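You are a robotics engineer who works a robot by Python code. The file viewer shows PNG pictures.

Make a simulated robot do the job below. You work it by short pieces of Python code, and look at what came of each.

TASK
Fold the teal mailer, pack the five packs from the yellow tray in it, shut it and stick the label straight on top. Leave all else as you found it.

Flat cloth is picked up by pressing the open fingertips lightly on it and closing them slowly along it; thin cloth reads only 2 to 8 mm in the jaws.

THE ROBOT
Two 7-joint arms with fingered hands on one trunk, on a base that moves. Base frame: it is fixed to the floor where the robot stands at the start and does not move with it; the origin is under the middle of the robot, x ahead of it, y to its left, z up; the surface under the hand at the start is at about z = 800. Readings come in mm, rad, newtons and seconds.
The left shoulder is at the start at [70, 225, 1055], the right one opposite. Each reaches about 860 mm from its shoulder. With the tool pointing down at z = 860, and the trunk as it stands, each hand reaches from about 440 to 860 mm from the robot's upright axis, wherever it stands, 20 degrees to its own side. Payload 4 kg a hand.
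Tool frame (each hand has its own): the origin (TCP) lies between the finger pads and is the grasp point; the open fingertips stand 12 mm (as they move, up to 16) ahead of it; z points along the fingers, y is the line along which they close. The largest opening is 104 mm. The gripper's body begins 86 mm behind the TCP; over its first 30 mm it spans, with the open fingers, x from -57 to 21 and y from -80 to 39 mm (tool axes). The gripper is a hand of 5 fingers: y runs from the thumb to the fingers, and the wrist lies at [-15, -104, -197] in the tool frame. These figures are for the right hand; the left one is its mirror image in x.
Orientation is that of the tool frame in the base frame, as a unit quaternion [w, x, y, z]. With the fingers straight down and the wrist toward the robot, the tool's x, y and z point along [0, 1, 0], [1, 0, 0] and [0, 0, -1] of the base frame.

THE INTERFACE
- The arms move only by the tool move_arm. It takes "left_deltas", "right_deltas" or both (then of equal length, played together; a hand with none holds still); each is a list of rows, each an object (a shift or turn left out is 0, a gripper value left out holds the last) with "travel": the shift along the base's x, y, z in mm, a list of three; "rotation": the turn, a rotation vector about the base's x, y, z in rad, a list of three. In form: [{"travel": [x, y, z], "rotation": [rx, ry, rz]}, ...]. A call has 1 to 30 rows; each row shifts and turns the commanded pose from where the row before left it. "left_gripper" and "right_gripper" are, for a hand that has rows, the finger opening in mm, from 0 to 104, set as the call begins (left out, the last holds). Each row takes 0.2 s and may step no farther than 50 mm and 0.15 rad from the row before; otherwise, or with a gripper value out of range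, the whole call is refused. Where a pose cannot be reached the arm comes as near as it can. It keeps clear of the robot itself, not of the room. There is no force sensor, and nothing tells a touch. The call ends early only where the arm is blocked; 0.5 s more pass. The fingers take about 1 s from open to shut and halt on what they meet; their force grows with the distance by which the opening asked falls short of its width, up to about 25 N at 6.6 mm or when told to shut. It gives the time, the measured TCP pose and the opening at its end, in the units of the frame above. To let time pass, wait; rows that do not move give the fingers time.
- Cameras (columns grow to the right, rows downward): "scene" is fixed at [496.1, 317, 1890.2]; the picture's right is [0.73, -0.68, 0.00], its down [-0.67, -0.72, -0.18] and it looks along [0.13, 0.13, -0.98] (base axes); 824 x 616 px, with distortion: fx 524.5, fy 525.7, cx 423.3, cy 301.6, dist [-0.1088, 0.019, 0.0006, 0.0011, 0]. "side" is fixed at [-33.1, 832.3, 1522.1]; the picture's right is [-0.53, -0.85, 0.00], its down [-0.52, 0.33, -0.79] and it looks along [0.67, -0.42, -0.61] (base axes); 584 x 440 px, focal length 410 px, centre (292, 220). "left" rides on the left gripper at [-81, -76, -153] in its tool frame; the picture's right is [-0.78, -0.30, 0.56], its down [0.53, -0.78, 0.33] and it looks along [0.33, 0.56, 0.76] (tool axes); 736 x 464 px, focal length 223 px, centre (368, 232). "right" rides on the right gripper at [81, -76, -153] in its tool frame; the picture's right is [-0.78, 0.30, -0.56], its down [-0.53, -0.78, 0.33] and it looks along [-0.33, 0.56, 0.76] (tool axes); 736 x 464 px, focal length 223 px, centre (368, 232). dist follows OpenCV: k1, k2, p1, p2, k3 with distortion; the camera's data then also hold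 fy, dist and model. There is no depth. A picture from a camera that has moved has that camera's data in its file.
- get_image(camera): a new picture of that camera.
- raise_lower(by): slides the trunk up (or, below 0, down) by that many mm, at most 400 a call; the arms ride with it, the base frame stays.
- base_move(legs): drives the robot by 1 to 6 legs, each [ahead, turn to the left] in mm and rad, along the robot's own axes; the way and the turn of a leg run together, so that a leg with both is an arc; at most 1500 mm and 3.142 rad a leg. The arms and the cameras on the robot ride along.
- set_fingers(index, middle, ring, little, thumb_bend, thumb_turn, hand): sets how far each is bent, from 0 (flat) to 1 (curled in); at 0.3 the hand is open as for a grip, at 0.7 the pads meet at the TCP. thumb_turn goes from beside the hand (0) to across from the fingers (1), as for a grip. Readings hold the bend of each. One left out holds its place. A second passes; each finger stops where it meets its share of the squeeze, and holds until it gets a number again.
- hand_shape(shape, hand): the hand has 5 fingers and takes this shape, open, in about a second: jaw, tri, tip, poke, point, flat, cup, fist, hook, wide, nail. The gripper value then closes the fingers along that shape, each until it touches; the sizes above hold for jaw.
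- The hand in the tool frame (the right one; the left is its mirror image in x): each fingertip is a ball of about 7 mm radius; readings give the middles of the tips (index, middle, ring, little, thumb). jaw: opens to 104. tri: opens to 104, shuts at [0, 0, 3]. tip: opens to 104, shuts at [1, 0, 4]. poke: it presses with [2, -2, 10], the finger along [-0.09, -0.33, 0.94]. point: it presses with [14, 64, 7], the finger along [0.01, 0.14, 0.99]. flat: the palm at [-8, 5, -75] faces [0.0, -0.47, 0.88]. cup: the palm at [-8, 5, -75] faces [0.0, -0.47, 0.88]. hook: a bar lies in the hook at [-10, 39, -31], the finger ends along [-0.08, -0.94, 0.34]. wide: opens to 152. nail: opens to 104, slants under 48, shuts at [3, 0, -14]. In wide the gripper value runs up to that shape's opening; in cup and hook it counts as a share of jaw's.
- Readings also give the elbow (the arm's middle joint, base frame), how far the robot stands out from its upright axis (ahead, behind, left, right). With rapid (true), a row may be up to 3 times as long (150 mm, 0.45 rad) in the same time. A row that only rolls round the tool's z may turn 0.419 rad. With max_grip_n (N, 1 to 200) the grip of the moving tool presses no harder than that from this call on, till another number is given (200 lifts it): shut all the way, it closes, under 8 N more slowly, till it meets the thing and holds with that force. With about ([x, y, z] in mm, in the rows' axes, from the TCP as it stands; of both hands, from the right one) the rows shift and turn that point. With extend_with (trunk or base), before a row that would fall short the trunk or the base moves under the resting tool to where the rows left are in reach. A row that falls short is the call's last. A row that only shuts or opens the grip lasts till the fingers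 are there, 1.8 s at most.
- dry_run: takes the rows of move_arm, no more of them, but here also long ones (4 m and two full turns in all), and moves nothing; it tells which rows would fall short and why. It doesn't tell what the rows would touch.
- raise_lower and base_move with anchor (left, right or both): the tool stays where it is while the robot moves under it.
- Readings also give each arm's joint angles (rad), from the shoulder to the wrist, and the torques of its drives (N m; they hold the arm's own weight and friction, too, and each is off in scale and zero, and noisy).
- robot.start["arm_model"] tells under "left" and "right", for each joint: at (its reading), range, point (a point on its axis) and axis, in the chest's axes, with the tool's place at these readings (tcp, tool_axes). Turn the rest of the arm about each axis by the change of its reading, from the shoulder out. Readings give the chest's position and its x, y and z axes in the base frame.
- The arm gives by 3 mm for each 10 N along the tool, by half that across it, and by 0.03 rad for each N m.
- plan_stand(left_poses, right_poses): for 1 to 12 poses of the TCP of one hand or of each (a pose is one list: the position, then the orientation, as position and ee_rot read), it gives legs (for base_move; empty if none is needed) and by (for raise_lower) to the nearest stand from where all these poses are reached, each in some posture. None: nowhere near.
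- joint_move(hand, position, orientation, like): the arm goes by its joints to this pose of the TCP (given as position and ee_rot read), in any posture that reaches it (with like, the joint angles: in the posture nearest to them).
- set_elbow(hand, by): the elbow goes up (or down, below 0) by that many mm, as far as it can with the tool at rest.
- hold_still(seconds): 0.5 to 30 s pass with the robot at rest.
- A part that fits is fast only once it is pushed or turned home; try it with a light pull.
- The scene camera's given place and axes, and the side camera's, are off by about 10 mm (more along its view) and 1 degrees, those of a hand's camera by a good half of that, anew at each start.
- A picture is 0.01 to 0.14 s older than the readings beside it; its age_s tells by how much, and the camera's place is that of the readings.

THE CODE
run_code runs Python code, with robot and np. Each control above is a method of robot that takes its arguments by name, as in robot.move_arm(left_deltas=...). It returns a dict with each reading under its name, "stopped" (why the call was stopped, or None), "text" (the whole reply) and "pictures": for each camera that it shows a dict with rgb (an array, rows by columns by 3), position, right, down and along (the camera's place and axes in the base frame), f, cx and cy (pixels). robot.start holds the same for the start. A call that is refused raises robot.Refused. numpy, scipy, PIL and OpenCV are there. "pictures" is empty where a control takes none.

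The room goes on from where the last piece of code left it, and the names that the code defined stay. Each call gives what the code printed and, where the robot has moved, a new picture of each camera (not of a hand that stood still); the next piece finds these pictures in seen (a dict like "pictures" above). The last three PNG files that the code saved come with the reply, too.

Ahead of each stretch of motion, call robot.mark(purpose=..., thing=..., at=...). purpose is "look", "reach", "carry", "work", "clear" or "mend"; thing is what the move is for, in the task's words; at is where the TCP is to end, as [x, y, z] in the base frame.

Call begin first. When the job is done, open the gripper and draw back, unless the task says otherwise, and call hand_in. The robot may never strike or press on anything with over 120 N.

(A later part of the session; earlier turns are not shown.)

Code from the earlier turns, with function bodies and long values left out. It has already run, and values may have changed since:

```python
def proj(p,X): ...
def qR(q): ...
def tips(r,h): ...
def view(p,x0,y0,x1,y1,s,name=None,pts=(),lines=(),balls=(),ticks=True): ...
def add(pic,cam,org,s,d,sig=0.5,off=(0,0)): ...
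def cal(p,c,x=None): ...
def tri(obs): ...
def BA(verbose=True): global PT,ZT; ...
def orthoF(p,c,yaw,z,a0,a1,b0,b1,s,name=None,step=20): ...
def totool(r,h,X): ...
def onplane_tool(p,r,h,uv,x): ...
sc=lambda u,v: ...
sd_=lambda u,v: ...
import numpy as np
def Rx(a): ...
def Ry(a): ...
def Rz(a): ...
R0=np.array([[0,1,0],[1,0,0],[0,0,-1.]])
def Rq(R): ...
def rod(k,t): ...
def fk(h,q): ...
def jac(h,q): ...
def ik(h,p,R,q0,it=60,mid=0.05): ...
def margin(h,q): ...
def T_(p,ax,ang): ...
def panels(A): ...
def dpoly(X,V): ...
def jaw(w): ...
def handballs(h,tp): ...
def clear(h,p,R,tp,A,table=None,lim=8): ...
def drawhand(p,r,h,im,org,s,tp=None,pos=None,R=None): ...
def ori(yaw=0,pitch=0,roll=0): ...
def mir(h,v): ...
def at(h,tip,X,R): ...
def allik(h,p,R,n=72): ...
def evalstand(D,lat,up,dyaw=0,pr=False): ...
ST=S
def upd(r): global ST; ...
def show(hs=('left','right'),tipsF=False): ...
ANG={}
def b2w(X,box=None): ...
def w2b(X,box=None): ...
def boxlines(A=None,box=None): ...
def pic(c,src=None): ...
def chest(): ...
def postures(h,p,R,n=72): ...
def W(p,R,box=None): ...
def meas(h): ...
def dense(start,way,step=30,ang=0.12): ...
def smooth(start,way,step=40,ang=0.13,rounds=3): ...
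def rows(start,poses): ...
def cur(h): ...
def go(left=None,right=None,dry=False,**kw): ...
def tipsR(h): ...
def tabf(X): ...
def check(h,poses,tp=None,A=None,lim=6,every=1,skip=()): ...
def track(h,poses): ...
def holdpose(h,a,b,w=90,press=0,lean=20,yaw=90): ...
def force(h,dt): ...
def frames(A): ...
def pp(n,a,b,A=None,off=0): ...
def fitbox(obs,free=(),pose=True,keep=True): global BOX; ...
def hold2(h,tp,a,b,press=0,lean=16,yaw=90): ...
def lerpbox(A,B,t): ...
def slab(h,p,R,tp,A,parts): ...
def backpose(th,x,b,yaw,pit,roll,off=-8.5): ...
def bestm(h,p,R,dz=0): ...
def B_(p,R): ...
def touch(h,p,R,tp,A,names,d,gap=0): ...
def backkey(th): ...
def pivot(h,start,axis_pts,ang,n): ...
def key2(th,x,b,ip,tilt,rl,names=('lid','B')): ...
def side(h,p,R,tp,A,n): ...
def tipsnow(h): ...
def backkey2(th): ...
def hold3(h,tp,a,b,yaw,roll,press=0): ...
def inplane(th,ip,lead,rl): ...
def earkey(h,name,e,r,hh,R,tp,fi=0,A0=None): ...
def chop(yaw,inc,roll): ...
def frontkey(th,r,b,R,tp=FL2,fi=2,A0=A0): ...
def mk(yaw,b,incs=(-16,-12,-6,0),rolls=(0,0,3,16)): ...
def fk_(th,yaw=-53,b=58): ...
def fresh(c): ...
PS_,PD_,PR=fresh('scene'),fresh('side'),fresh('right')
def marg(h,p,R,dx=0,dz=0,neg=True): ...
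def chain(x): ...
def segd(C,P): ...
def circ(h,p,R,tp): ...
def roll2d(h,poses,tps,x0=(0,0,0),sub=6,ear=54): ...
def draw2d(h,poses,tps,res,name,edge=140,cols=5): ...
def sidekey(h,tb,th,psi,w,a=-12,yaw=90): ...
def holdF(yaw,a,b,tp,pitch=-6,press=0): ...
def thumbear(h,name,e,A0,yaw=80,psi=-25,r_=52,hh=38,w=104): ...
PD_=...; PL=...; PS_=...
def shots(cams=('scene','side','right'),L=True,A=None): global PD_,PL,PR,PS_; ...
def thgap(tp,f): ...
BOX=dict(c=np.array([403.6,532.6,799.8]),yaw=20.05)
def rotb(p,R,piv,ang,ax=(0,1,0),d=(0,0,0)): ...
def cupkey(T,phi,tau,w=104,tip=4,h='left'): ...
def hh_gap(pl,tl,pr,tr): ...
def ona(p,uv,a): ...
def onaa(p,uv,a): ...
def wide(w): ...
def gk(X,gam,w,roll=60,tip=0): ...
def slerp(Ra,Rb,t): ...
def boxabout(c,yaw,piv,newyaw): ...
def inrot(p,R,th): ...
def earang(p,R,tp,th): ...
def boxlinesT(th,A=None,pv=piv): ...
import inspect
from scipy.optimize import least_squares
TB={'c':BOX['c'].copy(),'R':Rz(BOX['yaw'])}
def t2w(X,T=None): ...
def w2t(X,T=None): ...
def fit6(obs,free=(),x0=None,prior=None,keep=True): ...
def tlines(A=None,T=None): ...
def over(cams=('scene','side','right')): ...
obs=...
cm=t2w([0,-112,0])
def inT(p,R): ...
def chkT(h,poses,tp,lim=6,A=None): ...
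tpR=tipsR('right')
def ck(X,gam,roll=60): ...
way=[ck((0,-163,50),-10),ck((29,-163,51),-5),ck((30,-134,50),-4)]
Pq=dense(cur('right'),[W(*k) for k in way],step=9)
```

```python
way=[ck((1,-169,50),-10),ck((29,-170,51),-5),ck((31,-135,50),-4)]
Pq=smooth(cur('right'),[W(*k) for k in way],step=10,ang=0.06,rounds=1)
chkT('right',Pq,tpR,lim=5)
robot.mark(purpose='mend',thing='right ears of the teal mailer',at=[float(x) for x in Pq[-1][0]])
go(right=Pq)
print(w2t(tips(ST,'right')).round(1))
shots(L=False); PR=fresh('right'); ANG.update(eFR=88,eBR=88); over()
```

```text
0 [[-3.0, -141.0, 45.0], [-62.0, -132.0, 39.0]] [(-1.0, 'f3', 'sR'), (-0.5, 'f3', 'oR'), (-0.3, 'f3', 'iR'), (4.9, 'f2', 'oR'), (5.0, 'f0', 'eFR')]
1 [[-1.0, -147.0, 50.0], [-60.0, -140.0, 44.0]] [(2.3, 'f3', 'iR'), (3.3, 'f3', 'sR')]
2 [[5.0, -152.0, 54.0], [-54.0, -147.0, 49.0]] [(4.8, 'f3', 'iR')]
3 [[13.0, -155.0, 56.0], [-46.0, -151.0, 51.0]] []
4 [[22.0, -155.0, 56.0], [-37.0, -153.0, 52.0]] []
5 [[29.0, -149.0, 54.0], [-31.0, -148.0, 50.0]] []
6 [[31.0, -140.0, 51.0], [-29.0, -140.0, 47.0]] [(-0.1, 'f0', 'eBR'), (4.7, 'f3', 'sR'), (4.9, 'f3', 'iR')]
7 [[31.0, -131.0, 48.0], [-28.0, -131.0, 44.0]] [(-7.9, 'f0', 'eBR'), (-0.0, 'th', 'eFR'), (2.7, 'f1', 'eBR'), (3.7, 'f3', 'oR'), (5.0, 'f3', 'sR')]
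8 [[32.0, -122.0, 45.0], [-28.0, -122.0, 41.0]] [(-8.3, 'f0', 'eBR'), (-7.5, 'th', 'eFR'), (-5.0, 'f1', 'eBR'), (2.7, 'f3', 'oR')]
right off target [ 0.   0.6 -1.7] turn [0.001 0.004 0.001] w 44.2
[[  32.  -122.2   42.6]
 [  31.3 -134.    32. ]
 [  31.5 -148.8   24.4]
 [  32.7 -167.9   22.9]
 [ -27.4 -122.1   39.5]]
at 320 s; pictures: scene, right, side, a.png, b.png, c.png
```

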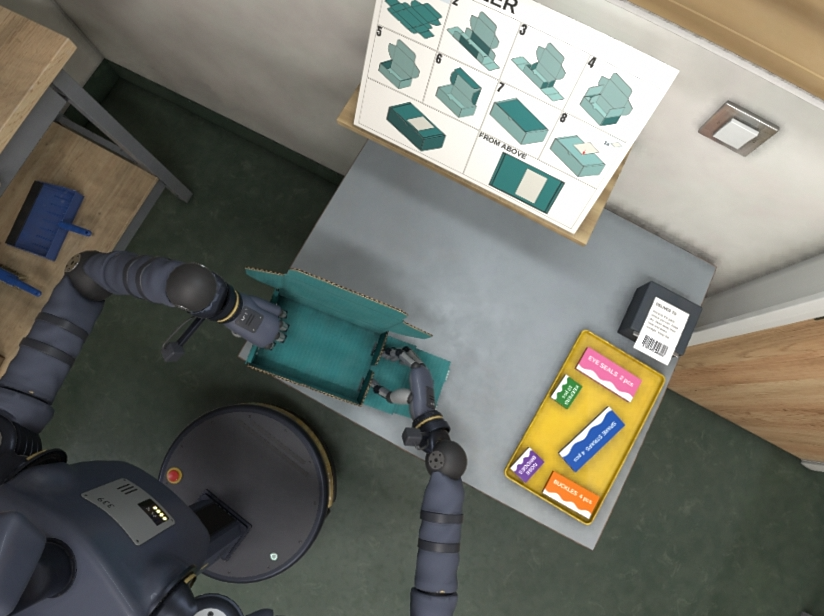

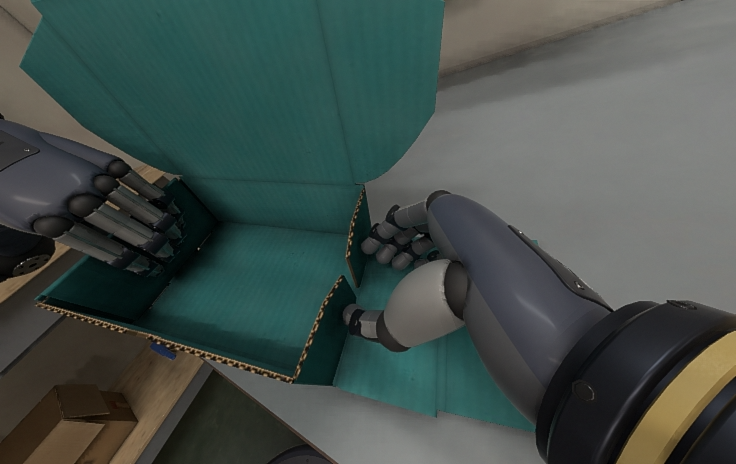

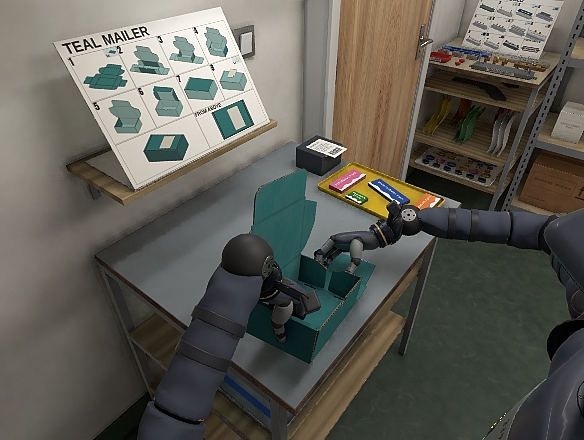

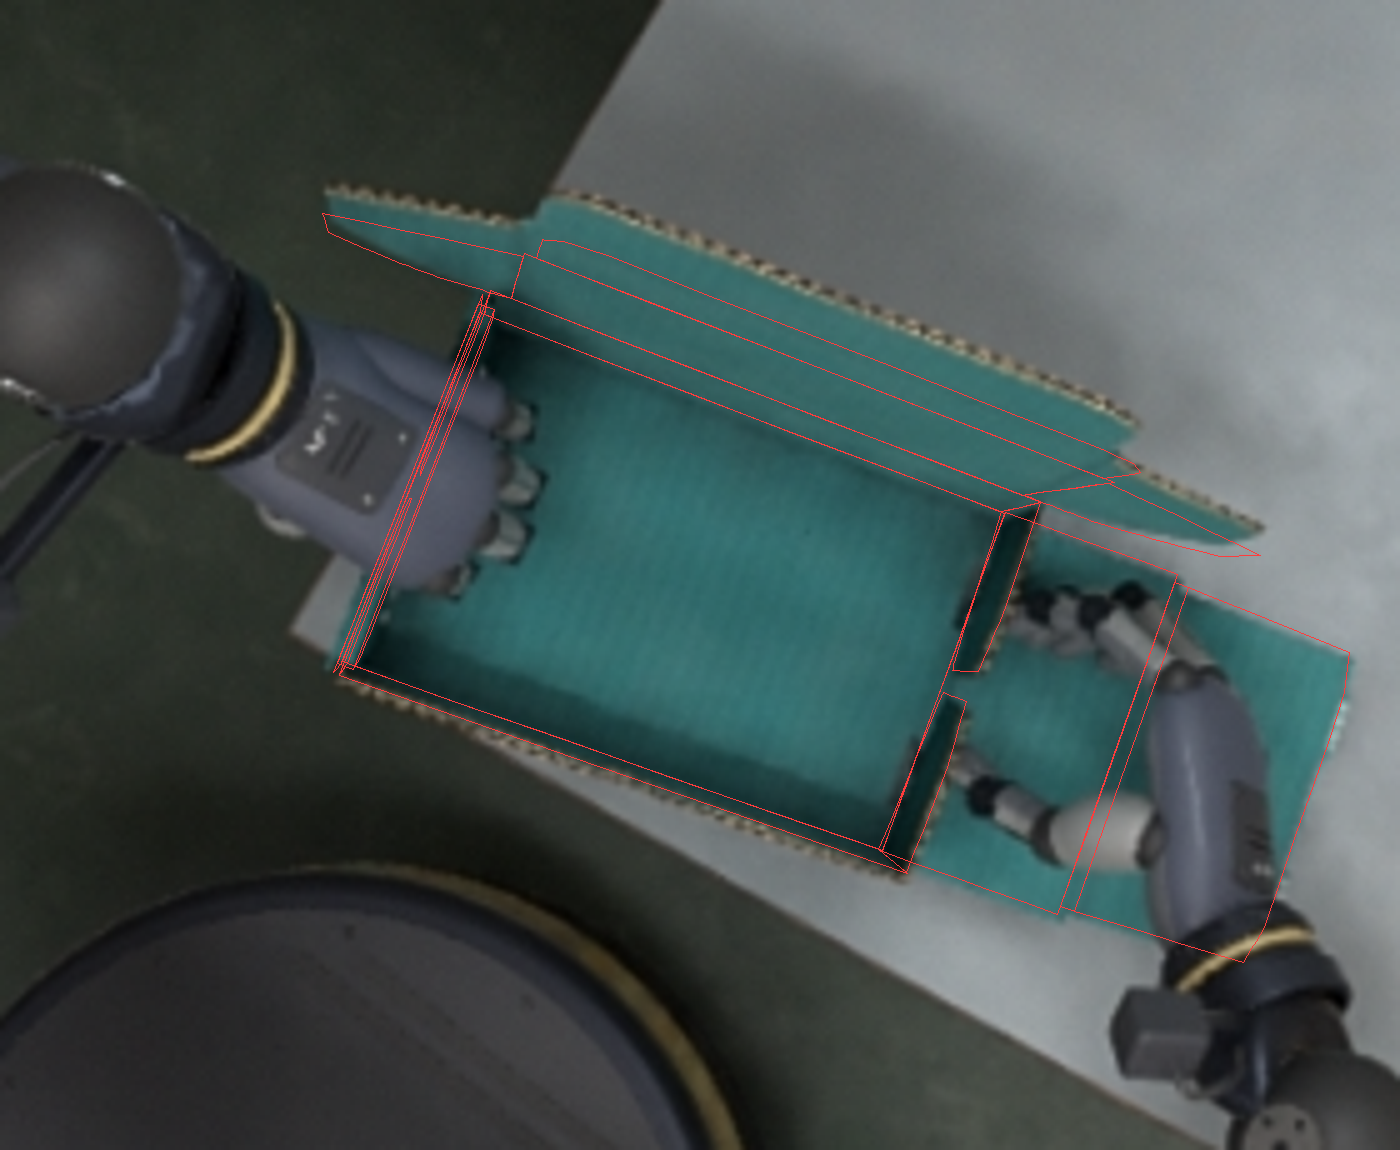

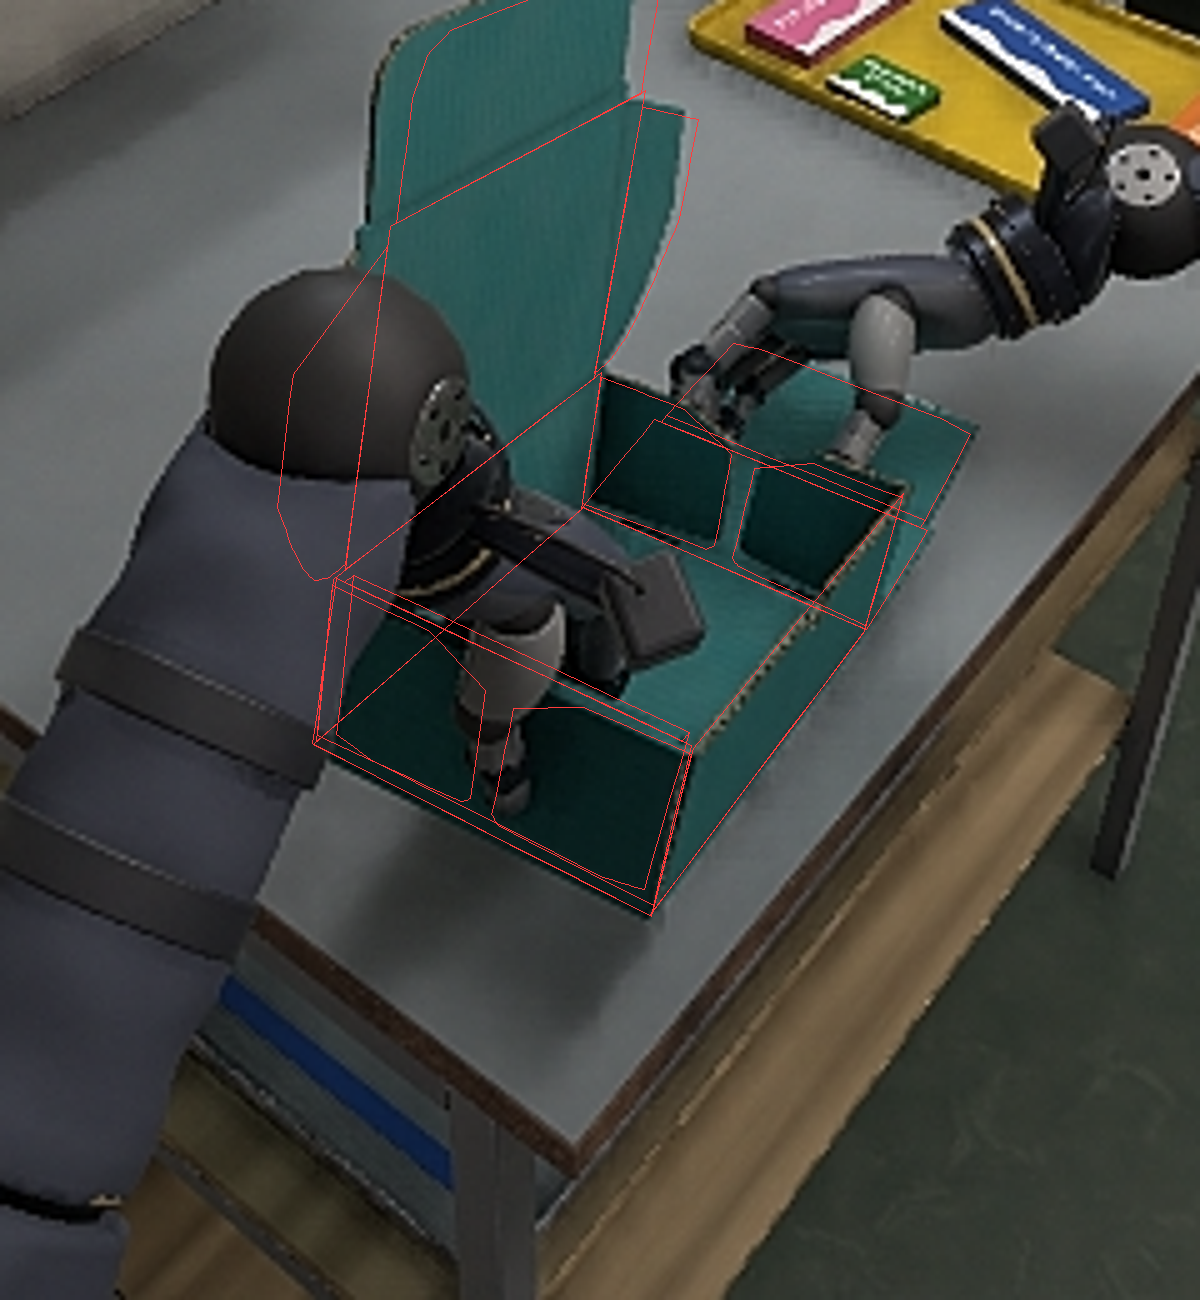

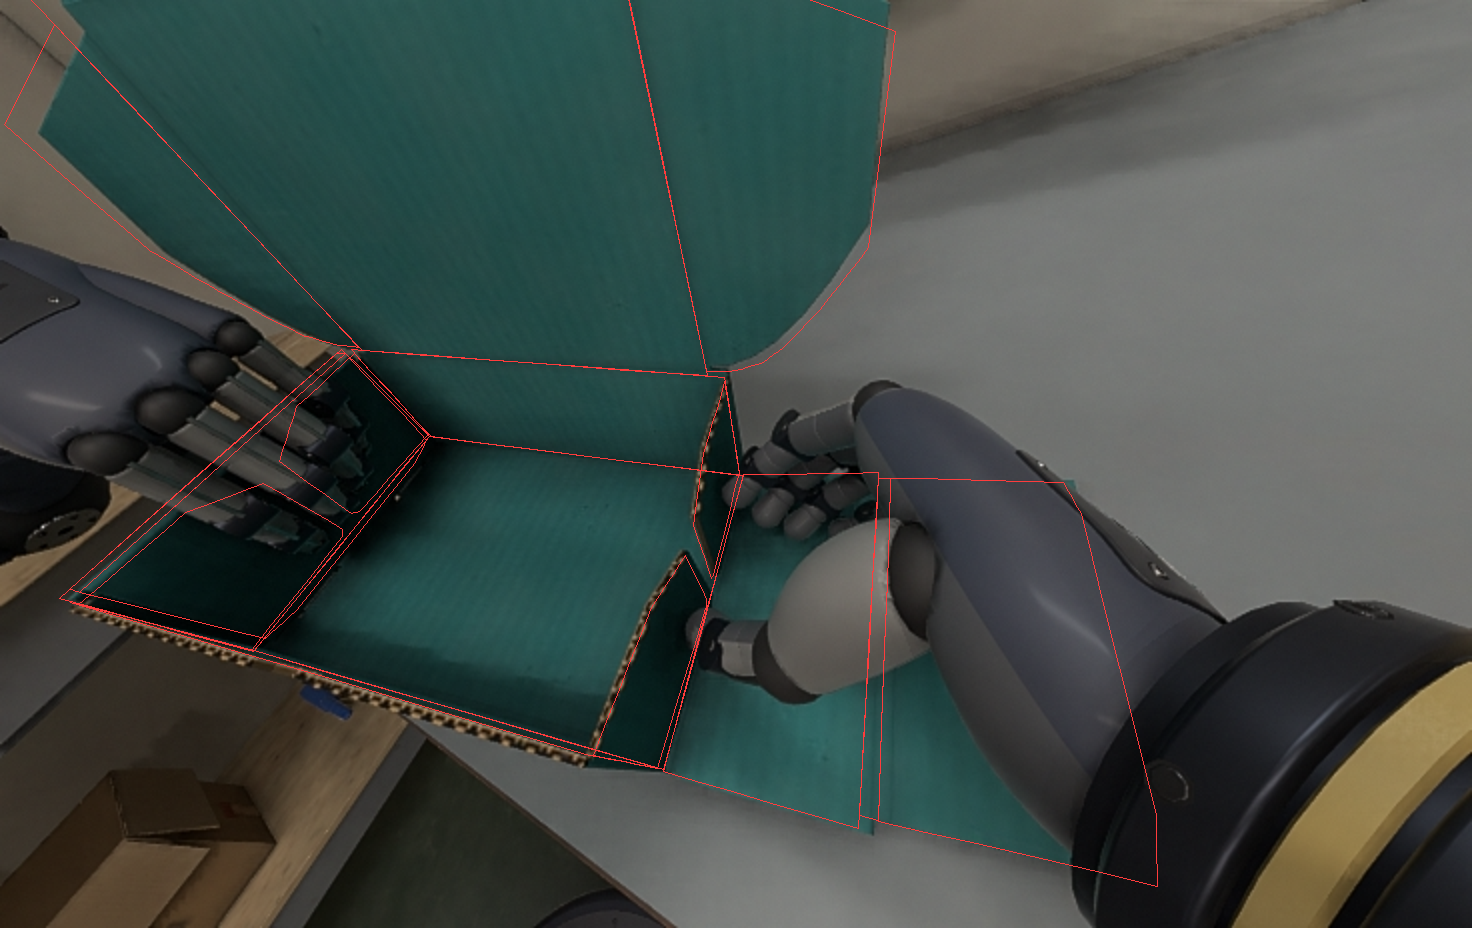

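```python
pL1,RL1=B_(*cur('left')); pR1,RR1=B_(*cur('right')); pv=np.array([0,-112,10.])
print(pL1.round(1))
ths=np.arange(4,28.1,4)
PLr=[W(*rotb(pL1,RL1,pv,t,ax=(1,0,0),d=(0,0,-3*t/28))) for t in ths]
PRr=[W(pR1+np.array([-1,-17,-5.])*t/28,RR1) for t in ths]
track('left',PLr)
robot.mark(purpose='work',thing='right side wall of the teal mailer',at=[float(x) for x in PLr[-1][0]])
go(left=PLr,right=PRr)
Q=Rz(28.4)@Rx(28)@Rz(-28.4); pw=b2w(pv); TB['c']=pw+Q@(TB['c']-pw)+[0,0,-3]; TB['R']=Q@TB['R']; ANG['oR']=42; ANG['lid']=-2
print(w2t(tips(ST,'right')).round(1))
shots(L=False); over()
```

```text
[-13.7  94.3 107.2]
left end q [ 1.76 -0.02 -1.38  1.14  1.72 -1.91 -0.21] least margin 0.1 elbow [ 257.  750. 1128.]
left off target [ 2.4  0.  -1.3] turn [-0.005  0.002  0.003] w 9.6
right off target [0.5 0.5 0.3] turn [-0.002 -0.001  0.002] w 43.9
[[  31.6 -112.9   54.6]
 [  31.1 -128.3   51. ]
 [  31.4 -144.9   51.2]
 [  31.9 -160.7   59.6]
 [ -27.8 -114.9   52.1]]
at 322 s; pictures: scene, right, left, side, a.png, b.png, c.png
```

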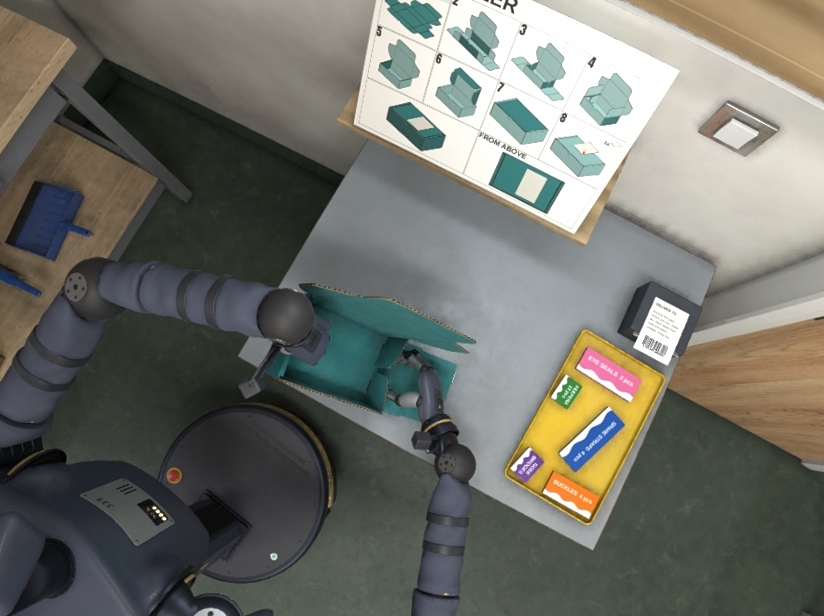

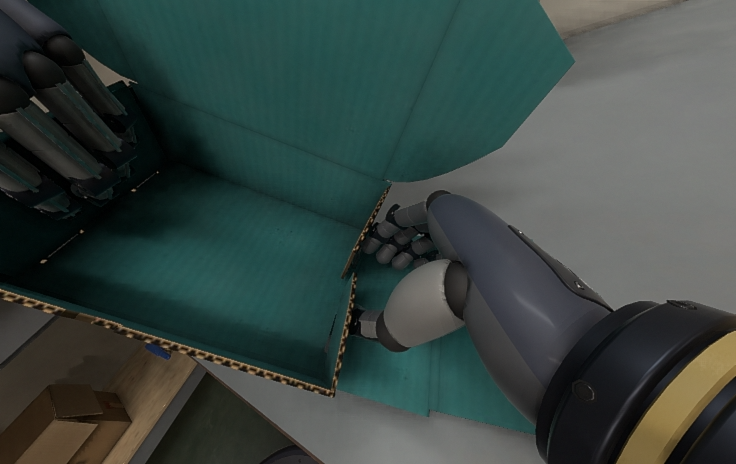

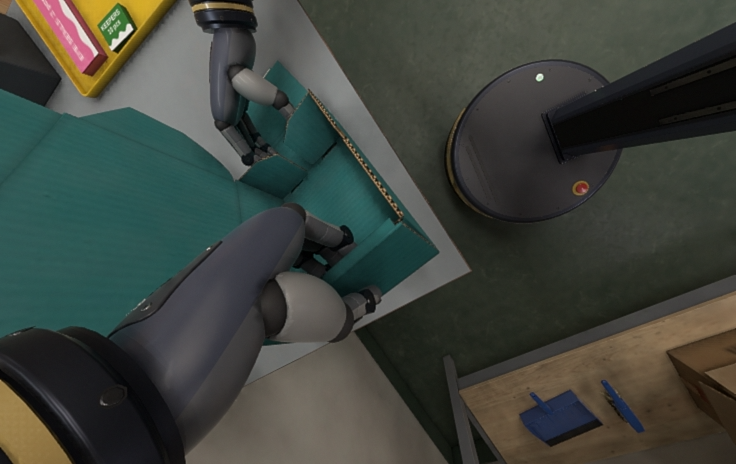

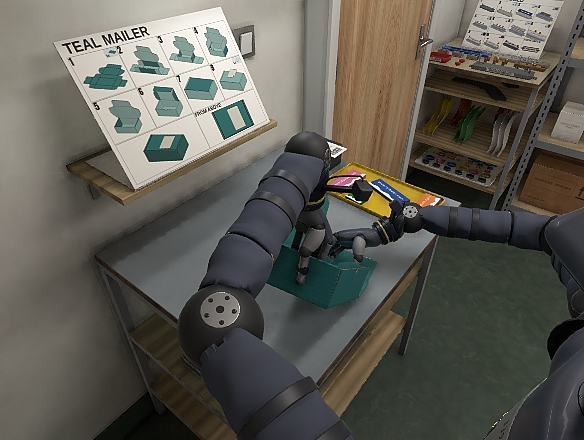

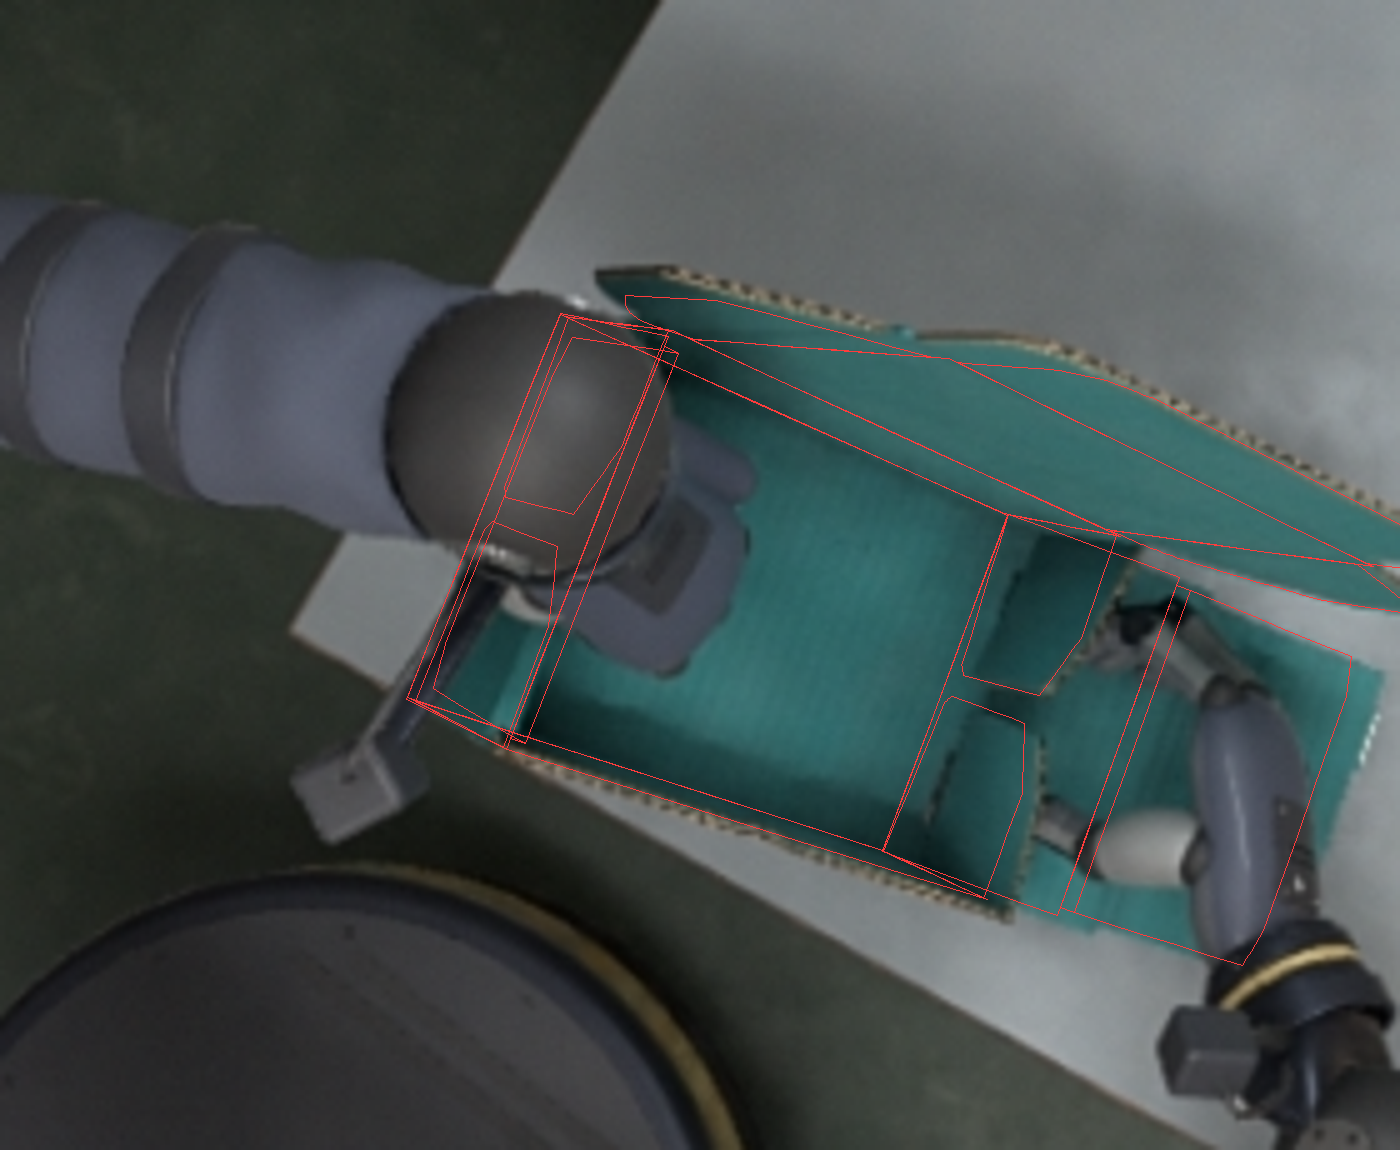

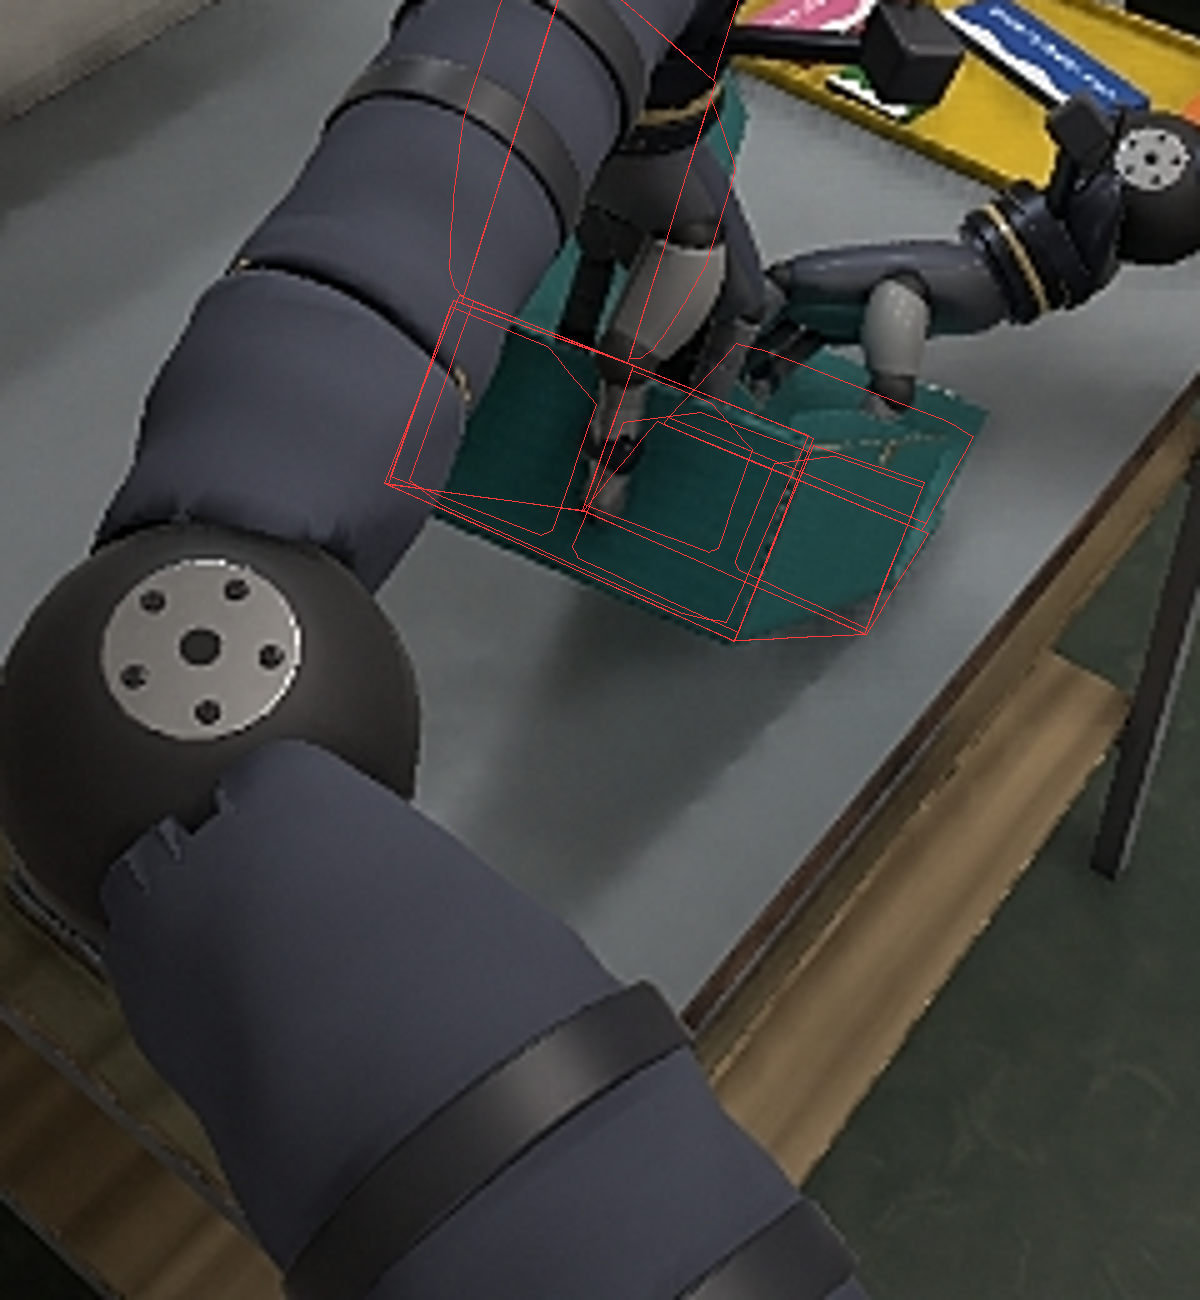

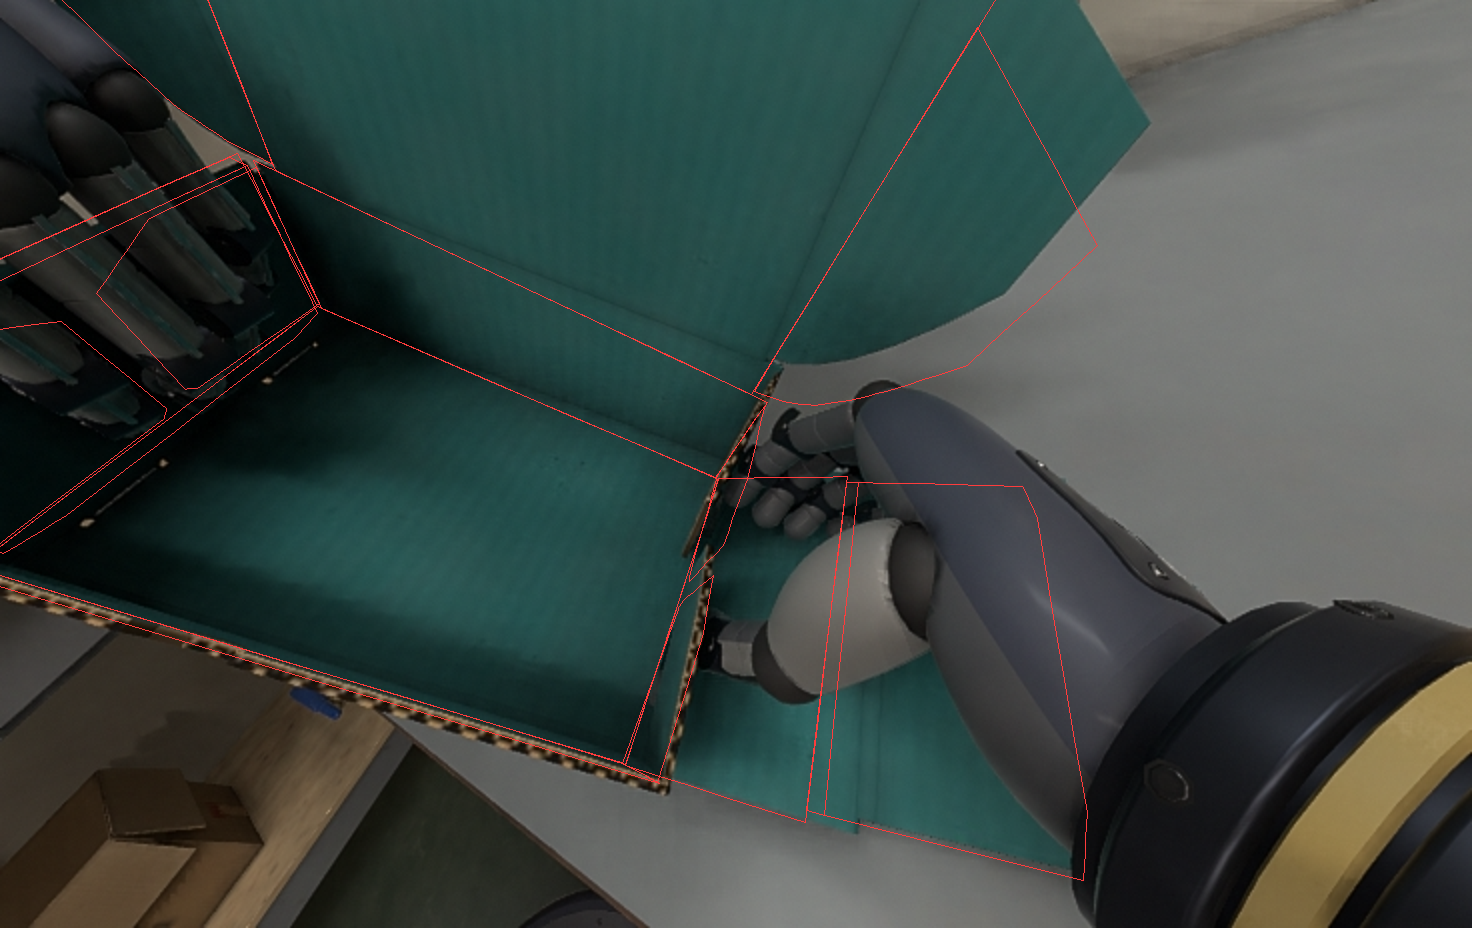

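```python
obs=[(PS_,(180,230),5,[('iR',69,-264,1384,673),('oR',-72.5,-187,1092,934),('F',-144.5,-110,1011,918),('F',-144.5,110,503,750),('eFR',-126,-177.5,1040,735),('eBR',126,-177.5,1043,698),('floor',-72,112,408,698)]),
     (PD_,(180,180),5,[('iR',-69,-264,990,411),('F',-144.5,110,800,452),('F',-144.5,-110,945,435),('floor',-72,112,735,645),('floor',-72,-112,880,590)]),
     (PR,(0,0),2,[('F',-144.5,-110,669,792),('eFR',-126,-177.5,708,547),('eBR',126,-177.5,686,557),('B',144.5,-110,781,363),('B',144.5,110,255,160),('oR',-72.5,-187,857,833),('floor',72,112,320,305)])]
for k in ('sR','iR'): ANG[k]=0
x=fit6(obs,free=('eFR','eBR','oR','sR'),x0=[*TB['c'],28,42,0])
print('crease ends',t2w([[-72,-112,0],[72,-112,0]]).round(1), 'edge', t2w(pp('iR',0,-264)).round(1), t2w(pp('oR',0,-187)).round(1))
print('right tips',w2t(tips(ST,'right')).round(1)); print('left tips',w2t(tips(ST,'left')).round(1))
over()
```

```text
pose [436.5 496.6 890.2  27.6  40.3  -1.1] {'eFR': 94.4, 'eBR': 98.3, 'oR': 25.7, 'sR': 20.4} res [ 1.7  0.7  0.5  0.4  0.6  0.4  2.1  1.2  2.5  2.4  0.3  1.8  1.8  2.5
 13.3  3.6  1.9  3.6  3.1]
crease ends [[413.4 388.2 816.4]
 [541.  454.8 819. ]] edge [546.7 288.8 807.4] [511.4 356.7 799.6]
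right tips [[  32.3 -112.3   35.4]
 [  31.8 -127.4   30.3]
 [  32.2 -144.    29. ]
 [  32.8 -160.4   36. ]
 [ -27.  -114.3   33.1]]
left tips [[-17.6 101.4  27.9]
 [ -1.2 101.7  30.3]
 [ 14.9  99.3  33.8]
 [ 30.   95.3  45.4]
 [-11.2 119.6  30.5]]
at 322 s; pictures: a.png, b.png, c.png
```

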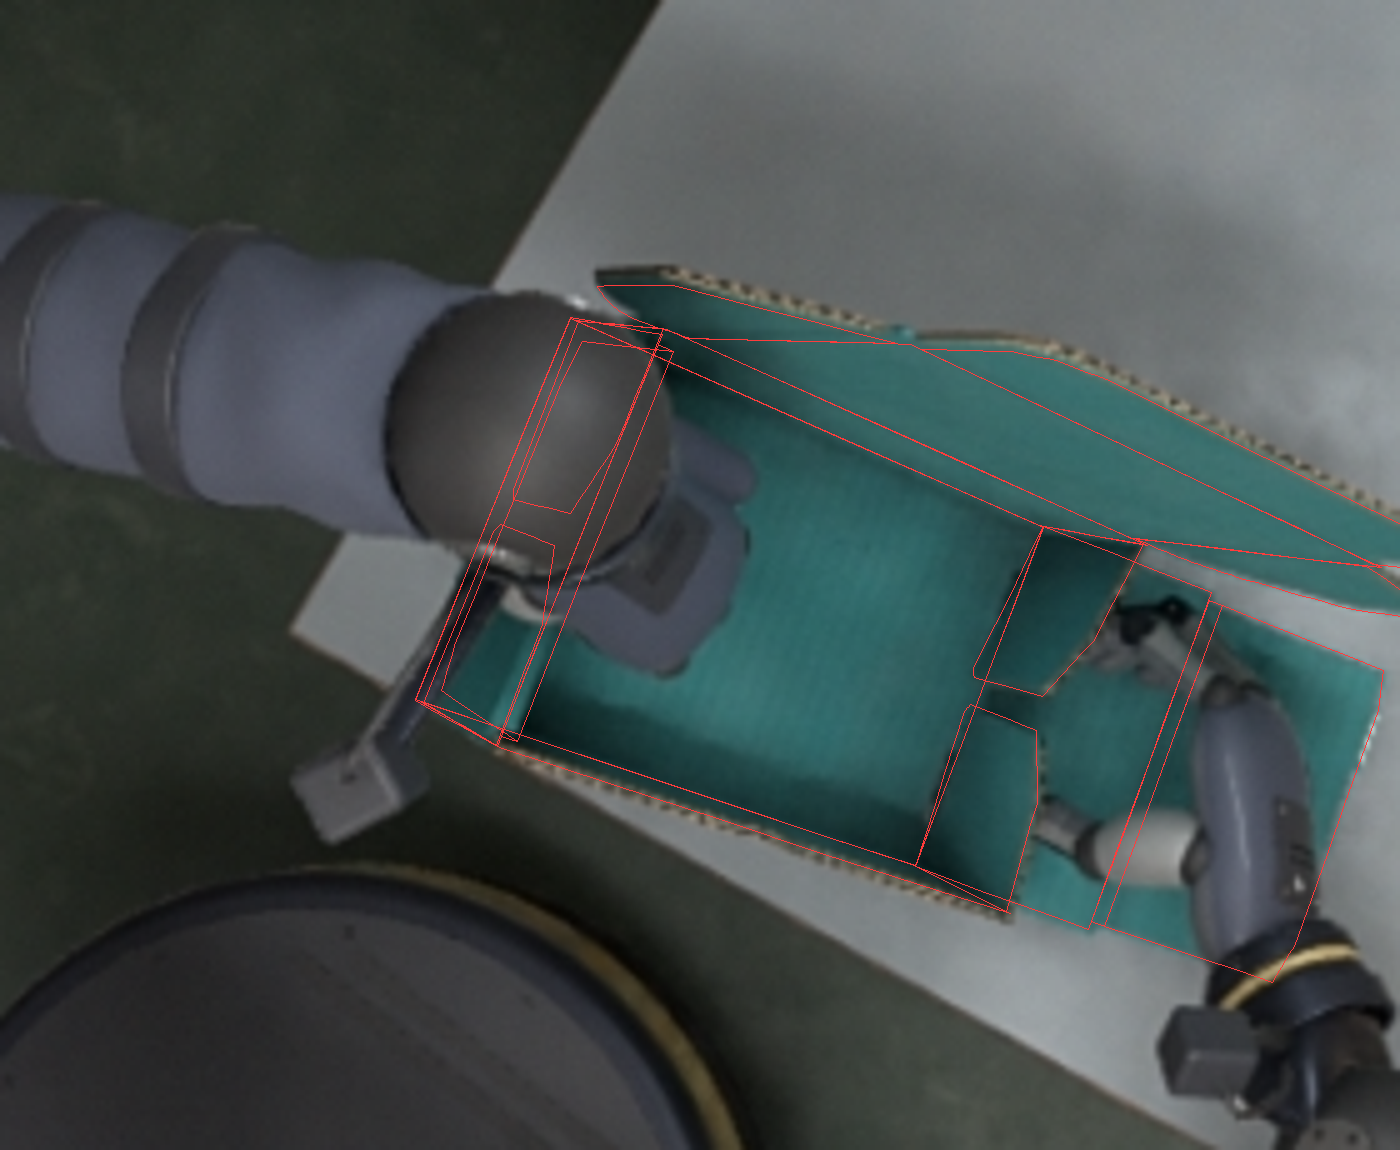

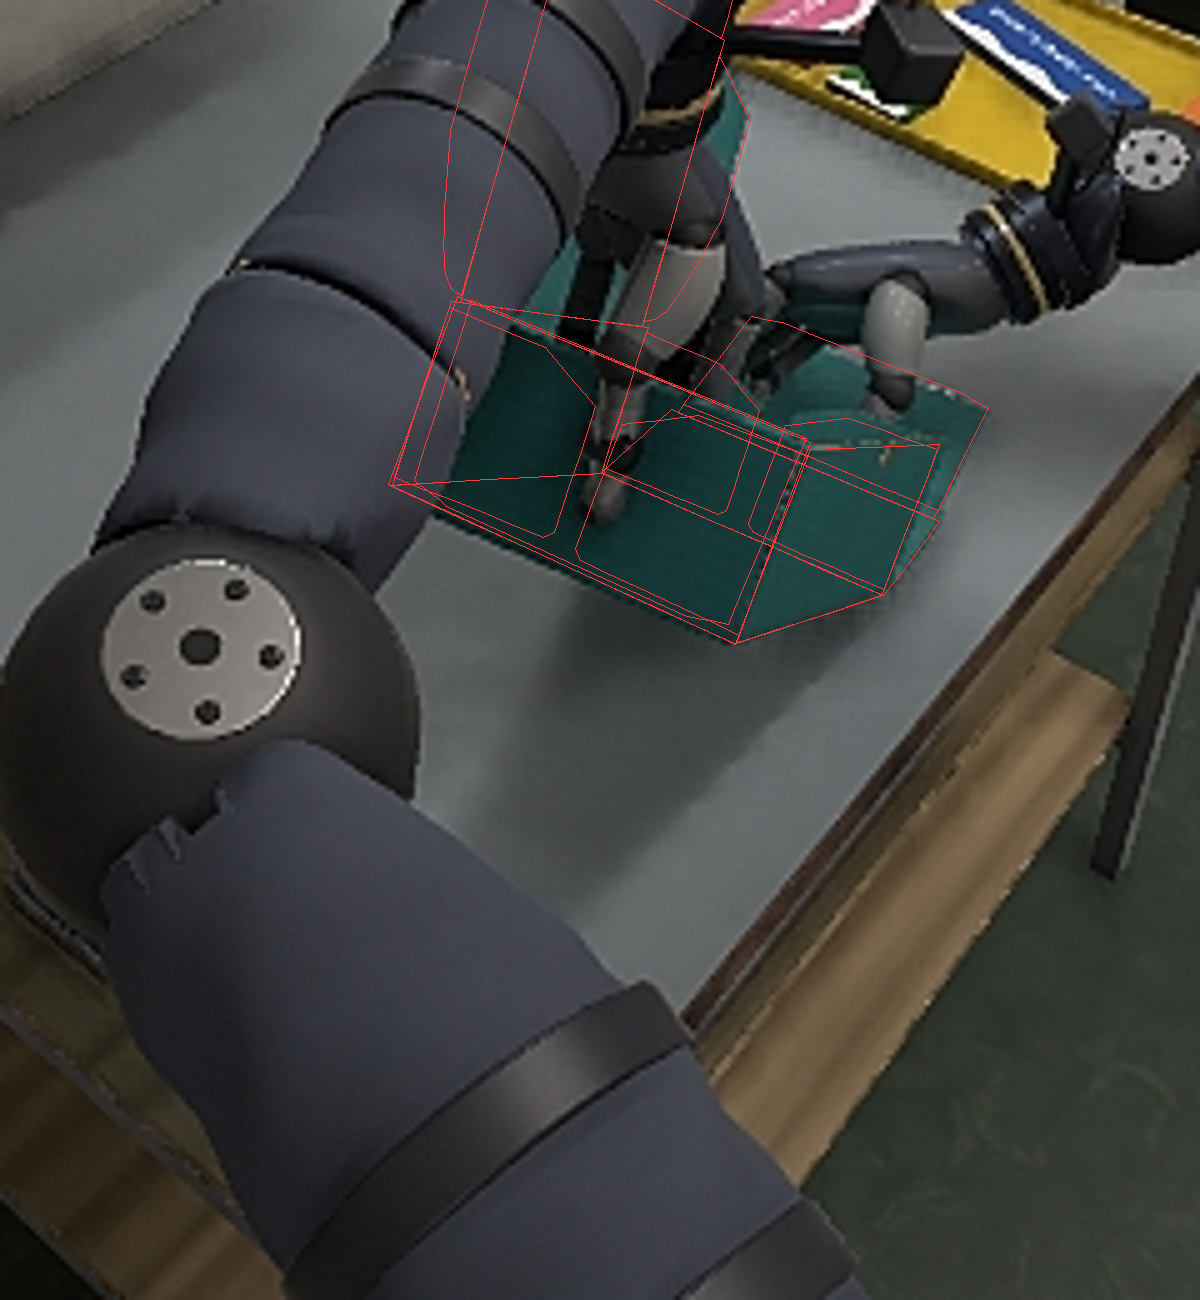

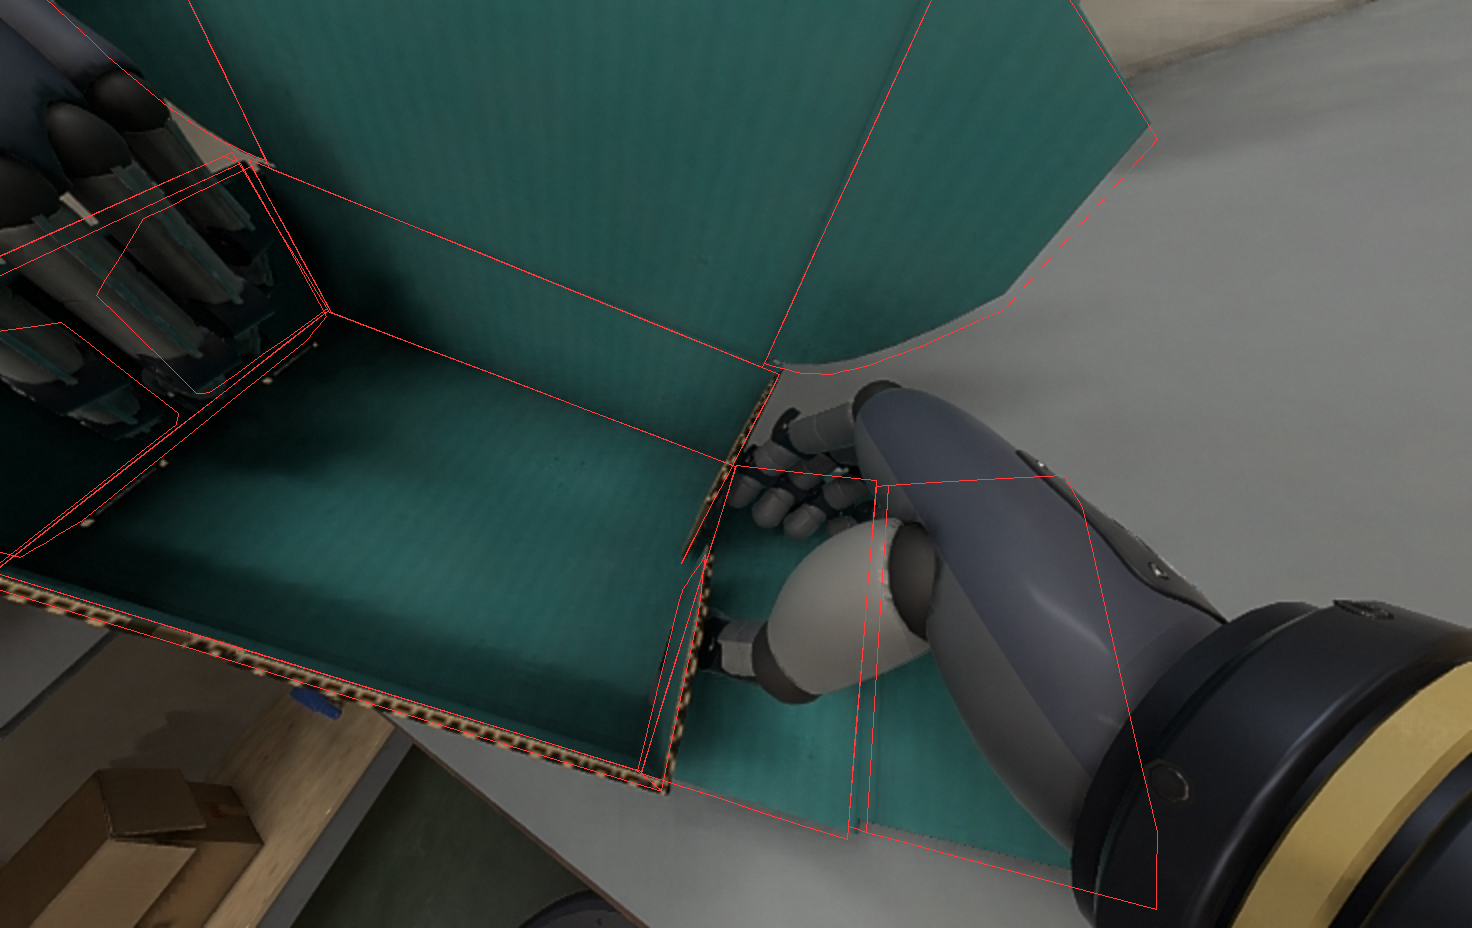

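```python
cm=t2w([0,-112,0]); BOX['yaw']=27.6; BOX['c']=np.r_[cm[:2],ZT]+Rz(27.6)@np.array([0,112.,0])
tb=np.array([w2b(t) for t in tips(ST,'right')]); print(tb.round(1)); tpR=tipsR('right')
pR1,RR1=B_(*meas('right'))
for ang,d in ((-14,(0,-3,-1)),(-18,(0,-4,-1)),(-22,(0,-6,-1))):
    p,R=rotb(pR1,RR1,tb[3],-ang,ax=(1,0,0),d=np.array(d,float))
    p2,R2=rotb(pR1,RR1,tb[3],ang,ax=(1,0,0),d=np.array(d,float))
    for pa,Ra in ((p,R),(p2,R2)):
        X=pa+tpR@Ra.T
        if X[0,2]<tb[0,2]:
            pi,Ri=inrot(pa,Ra,41); e=earang(pi,Ri,tpR,41)
            print(ang,X.round(0).tolist(),e,clear('right',pi,Ri,tpR,dict(ANG,oR=41,sR=0,iR=0,eFR=e[0],eBR=e[1]),None,9),marg('right',*W(pa,Ra))[0].round(2))
```

```text
[[  31.8 -135.2   45.2]
 [  31.6 -143.4   31.6]
 [  32.1 -155.2   20. ]
 [  32.8 -172.2   14.6]
 [ -27.5 -135.2   41.1]]
-14 [[32.0, -132.0, 34.0], [32.0, -143.0, 23.0], [32.0, -157.0, 15.0], [33.0, -175.0, 14.0], [-27.0, -133.0, 30.0]] [104, 110] [(-3.2, 'f0', 'eBR'), (1.1, 'th', 'eFR'), (4.6, 'f3', 'oR'), (5.7, 'f2', 'oR')] 0.77
-18 [[32.0, -132.0, 31.0], [32.0, -144.0, 21.0], [32.0, -158.0, 13.0], [33.0, -176.0, 14.0], [-27.0, -133.0, 27.0]] [101, 107] [(-5.3, 'f0', 'eBR'), (-1.7, 'th', 'eFR'), (4.4, 'f2', 'oR'), (4.6, 'f3', 'oR'), (8.6, 'f3', 'sR')] 0.74
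-22 [[32.0, -132.0, 28.0], [32.0, -145.0, 19.0], [32.0, -160.0, 12.0], [33.0, -178.0, 14.0], [-27.0, -134.0, 24.0]] [98, 104] [(-6.5, 'f0', 'eBR'), (-3.7, 'th', 'eFR'), (3.2, 'f2', 'oR'), (4.6, 'f3', 'oR'), (7.4, 'f3', 'sR')] 0.72
at 322 s; pictures: none, as the robot has not moved
```

```python
pRc,RRc=B_(*cur('right')); pL1,RL1=B_(*cur('left'))
sg=1 if (lambda pr:(pr[0]+tpR@pr[1].T)[0,2])(rotb(pR1,RR1,tb[3],14,ax=(1,0,0)))<tb[0,2] else -1
n=5
PRr=[W(*rotb(pRc,RRc,tb[3],sg*14*i/n,ax=(1,0,0),d=np.array([-1,-8,-4.])*i/n)) for i in range(1,n+1)]
PLr=[W(pL1+np.array([0,0,-13.])*i/n,RL1) for i in range(1,n+1)]
robot.mark(purpose='work',thing='right side wall of the teal mailer',at=[float(x) for x in PRr[-1][0]])
go(left=PLr,right=PRr)
print(np.array([w2b(t) for t in tips(ST,'right')]).round(1))
TB['c']=TB['c']+[0,0,-15]; ANG.update(oR=39,sR=1)
shots(L=False); over()
```

```text
left off target [ 1.2  0.1 -0.5] turn [-0.005 -0.001  0.004] w 9.2
right off target [1.3 2.7 2.6] turn [ 0.005 -0.01   0.002] w 44.2
[[  32.5 -135.2   34.1]
 [  32.4 -146.5   22.8]
 [  32.2 -161.1   13. ]
 [  32.8 -180.6   11.4]
 [ -26.7 -136.2   29.3]]
at 323 s; pictures: scene, right, left, side, a.png, b.png, c.png
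```

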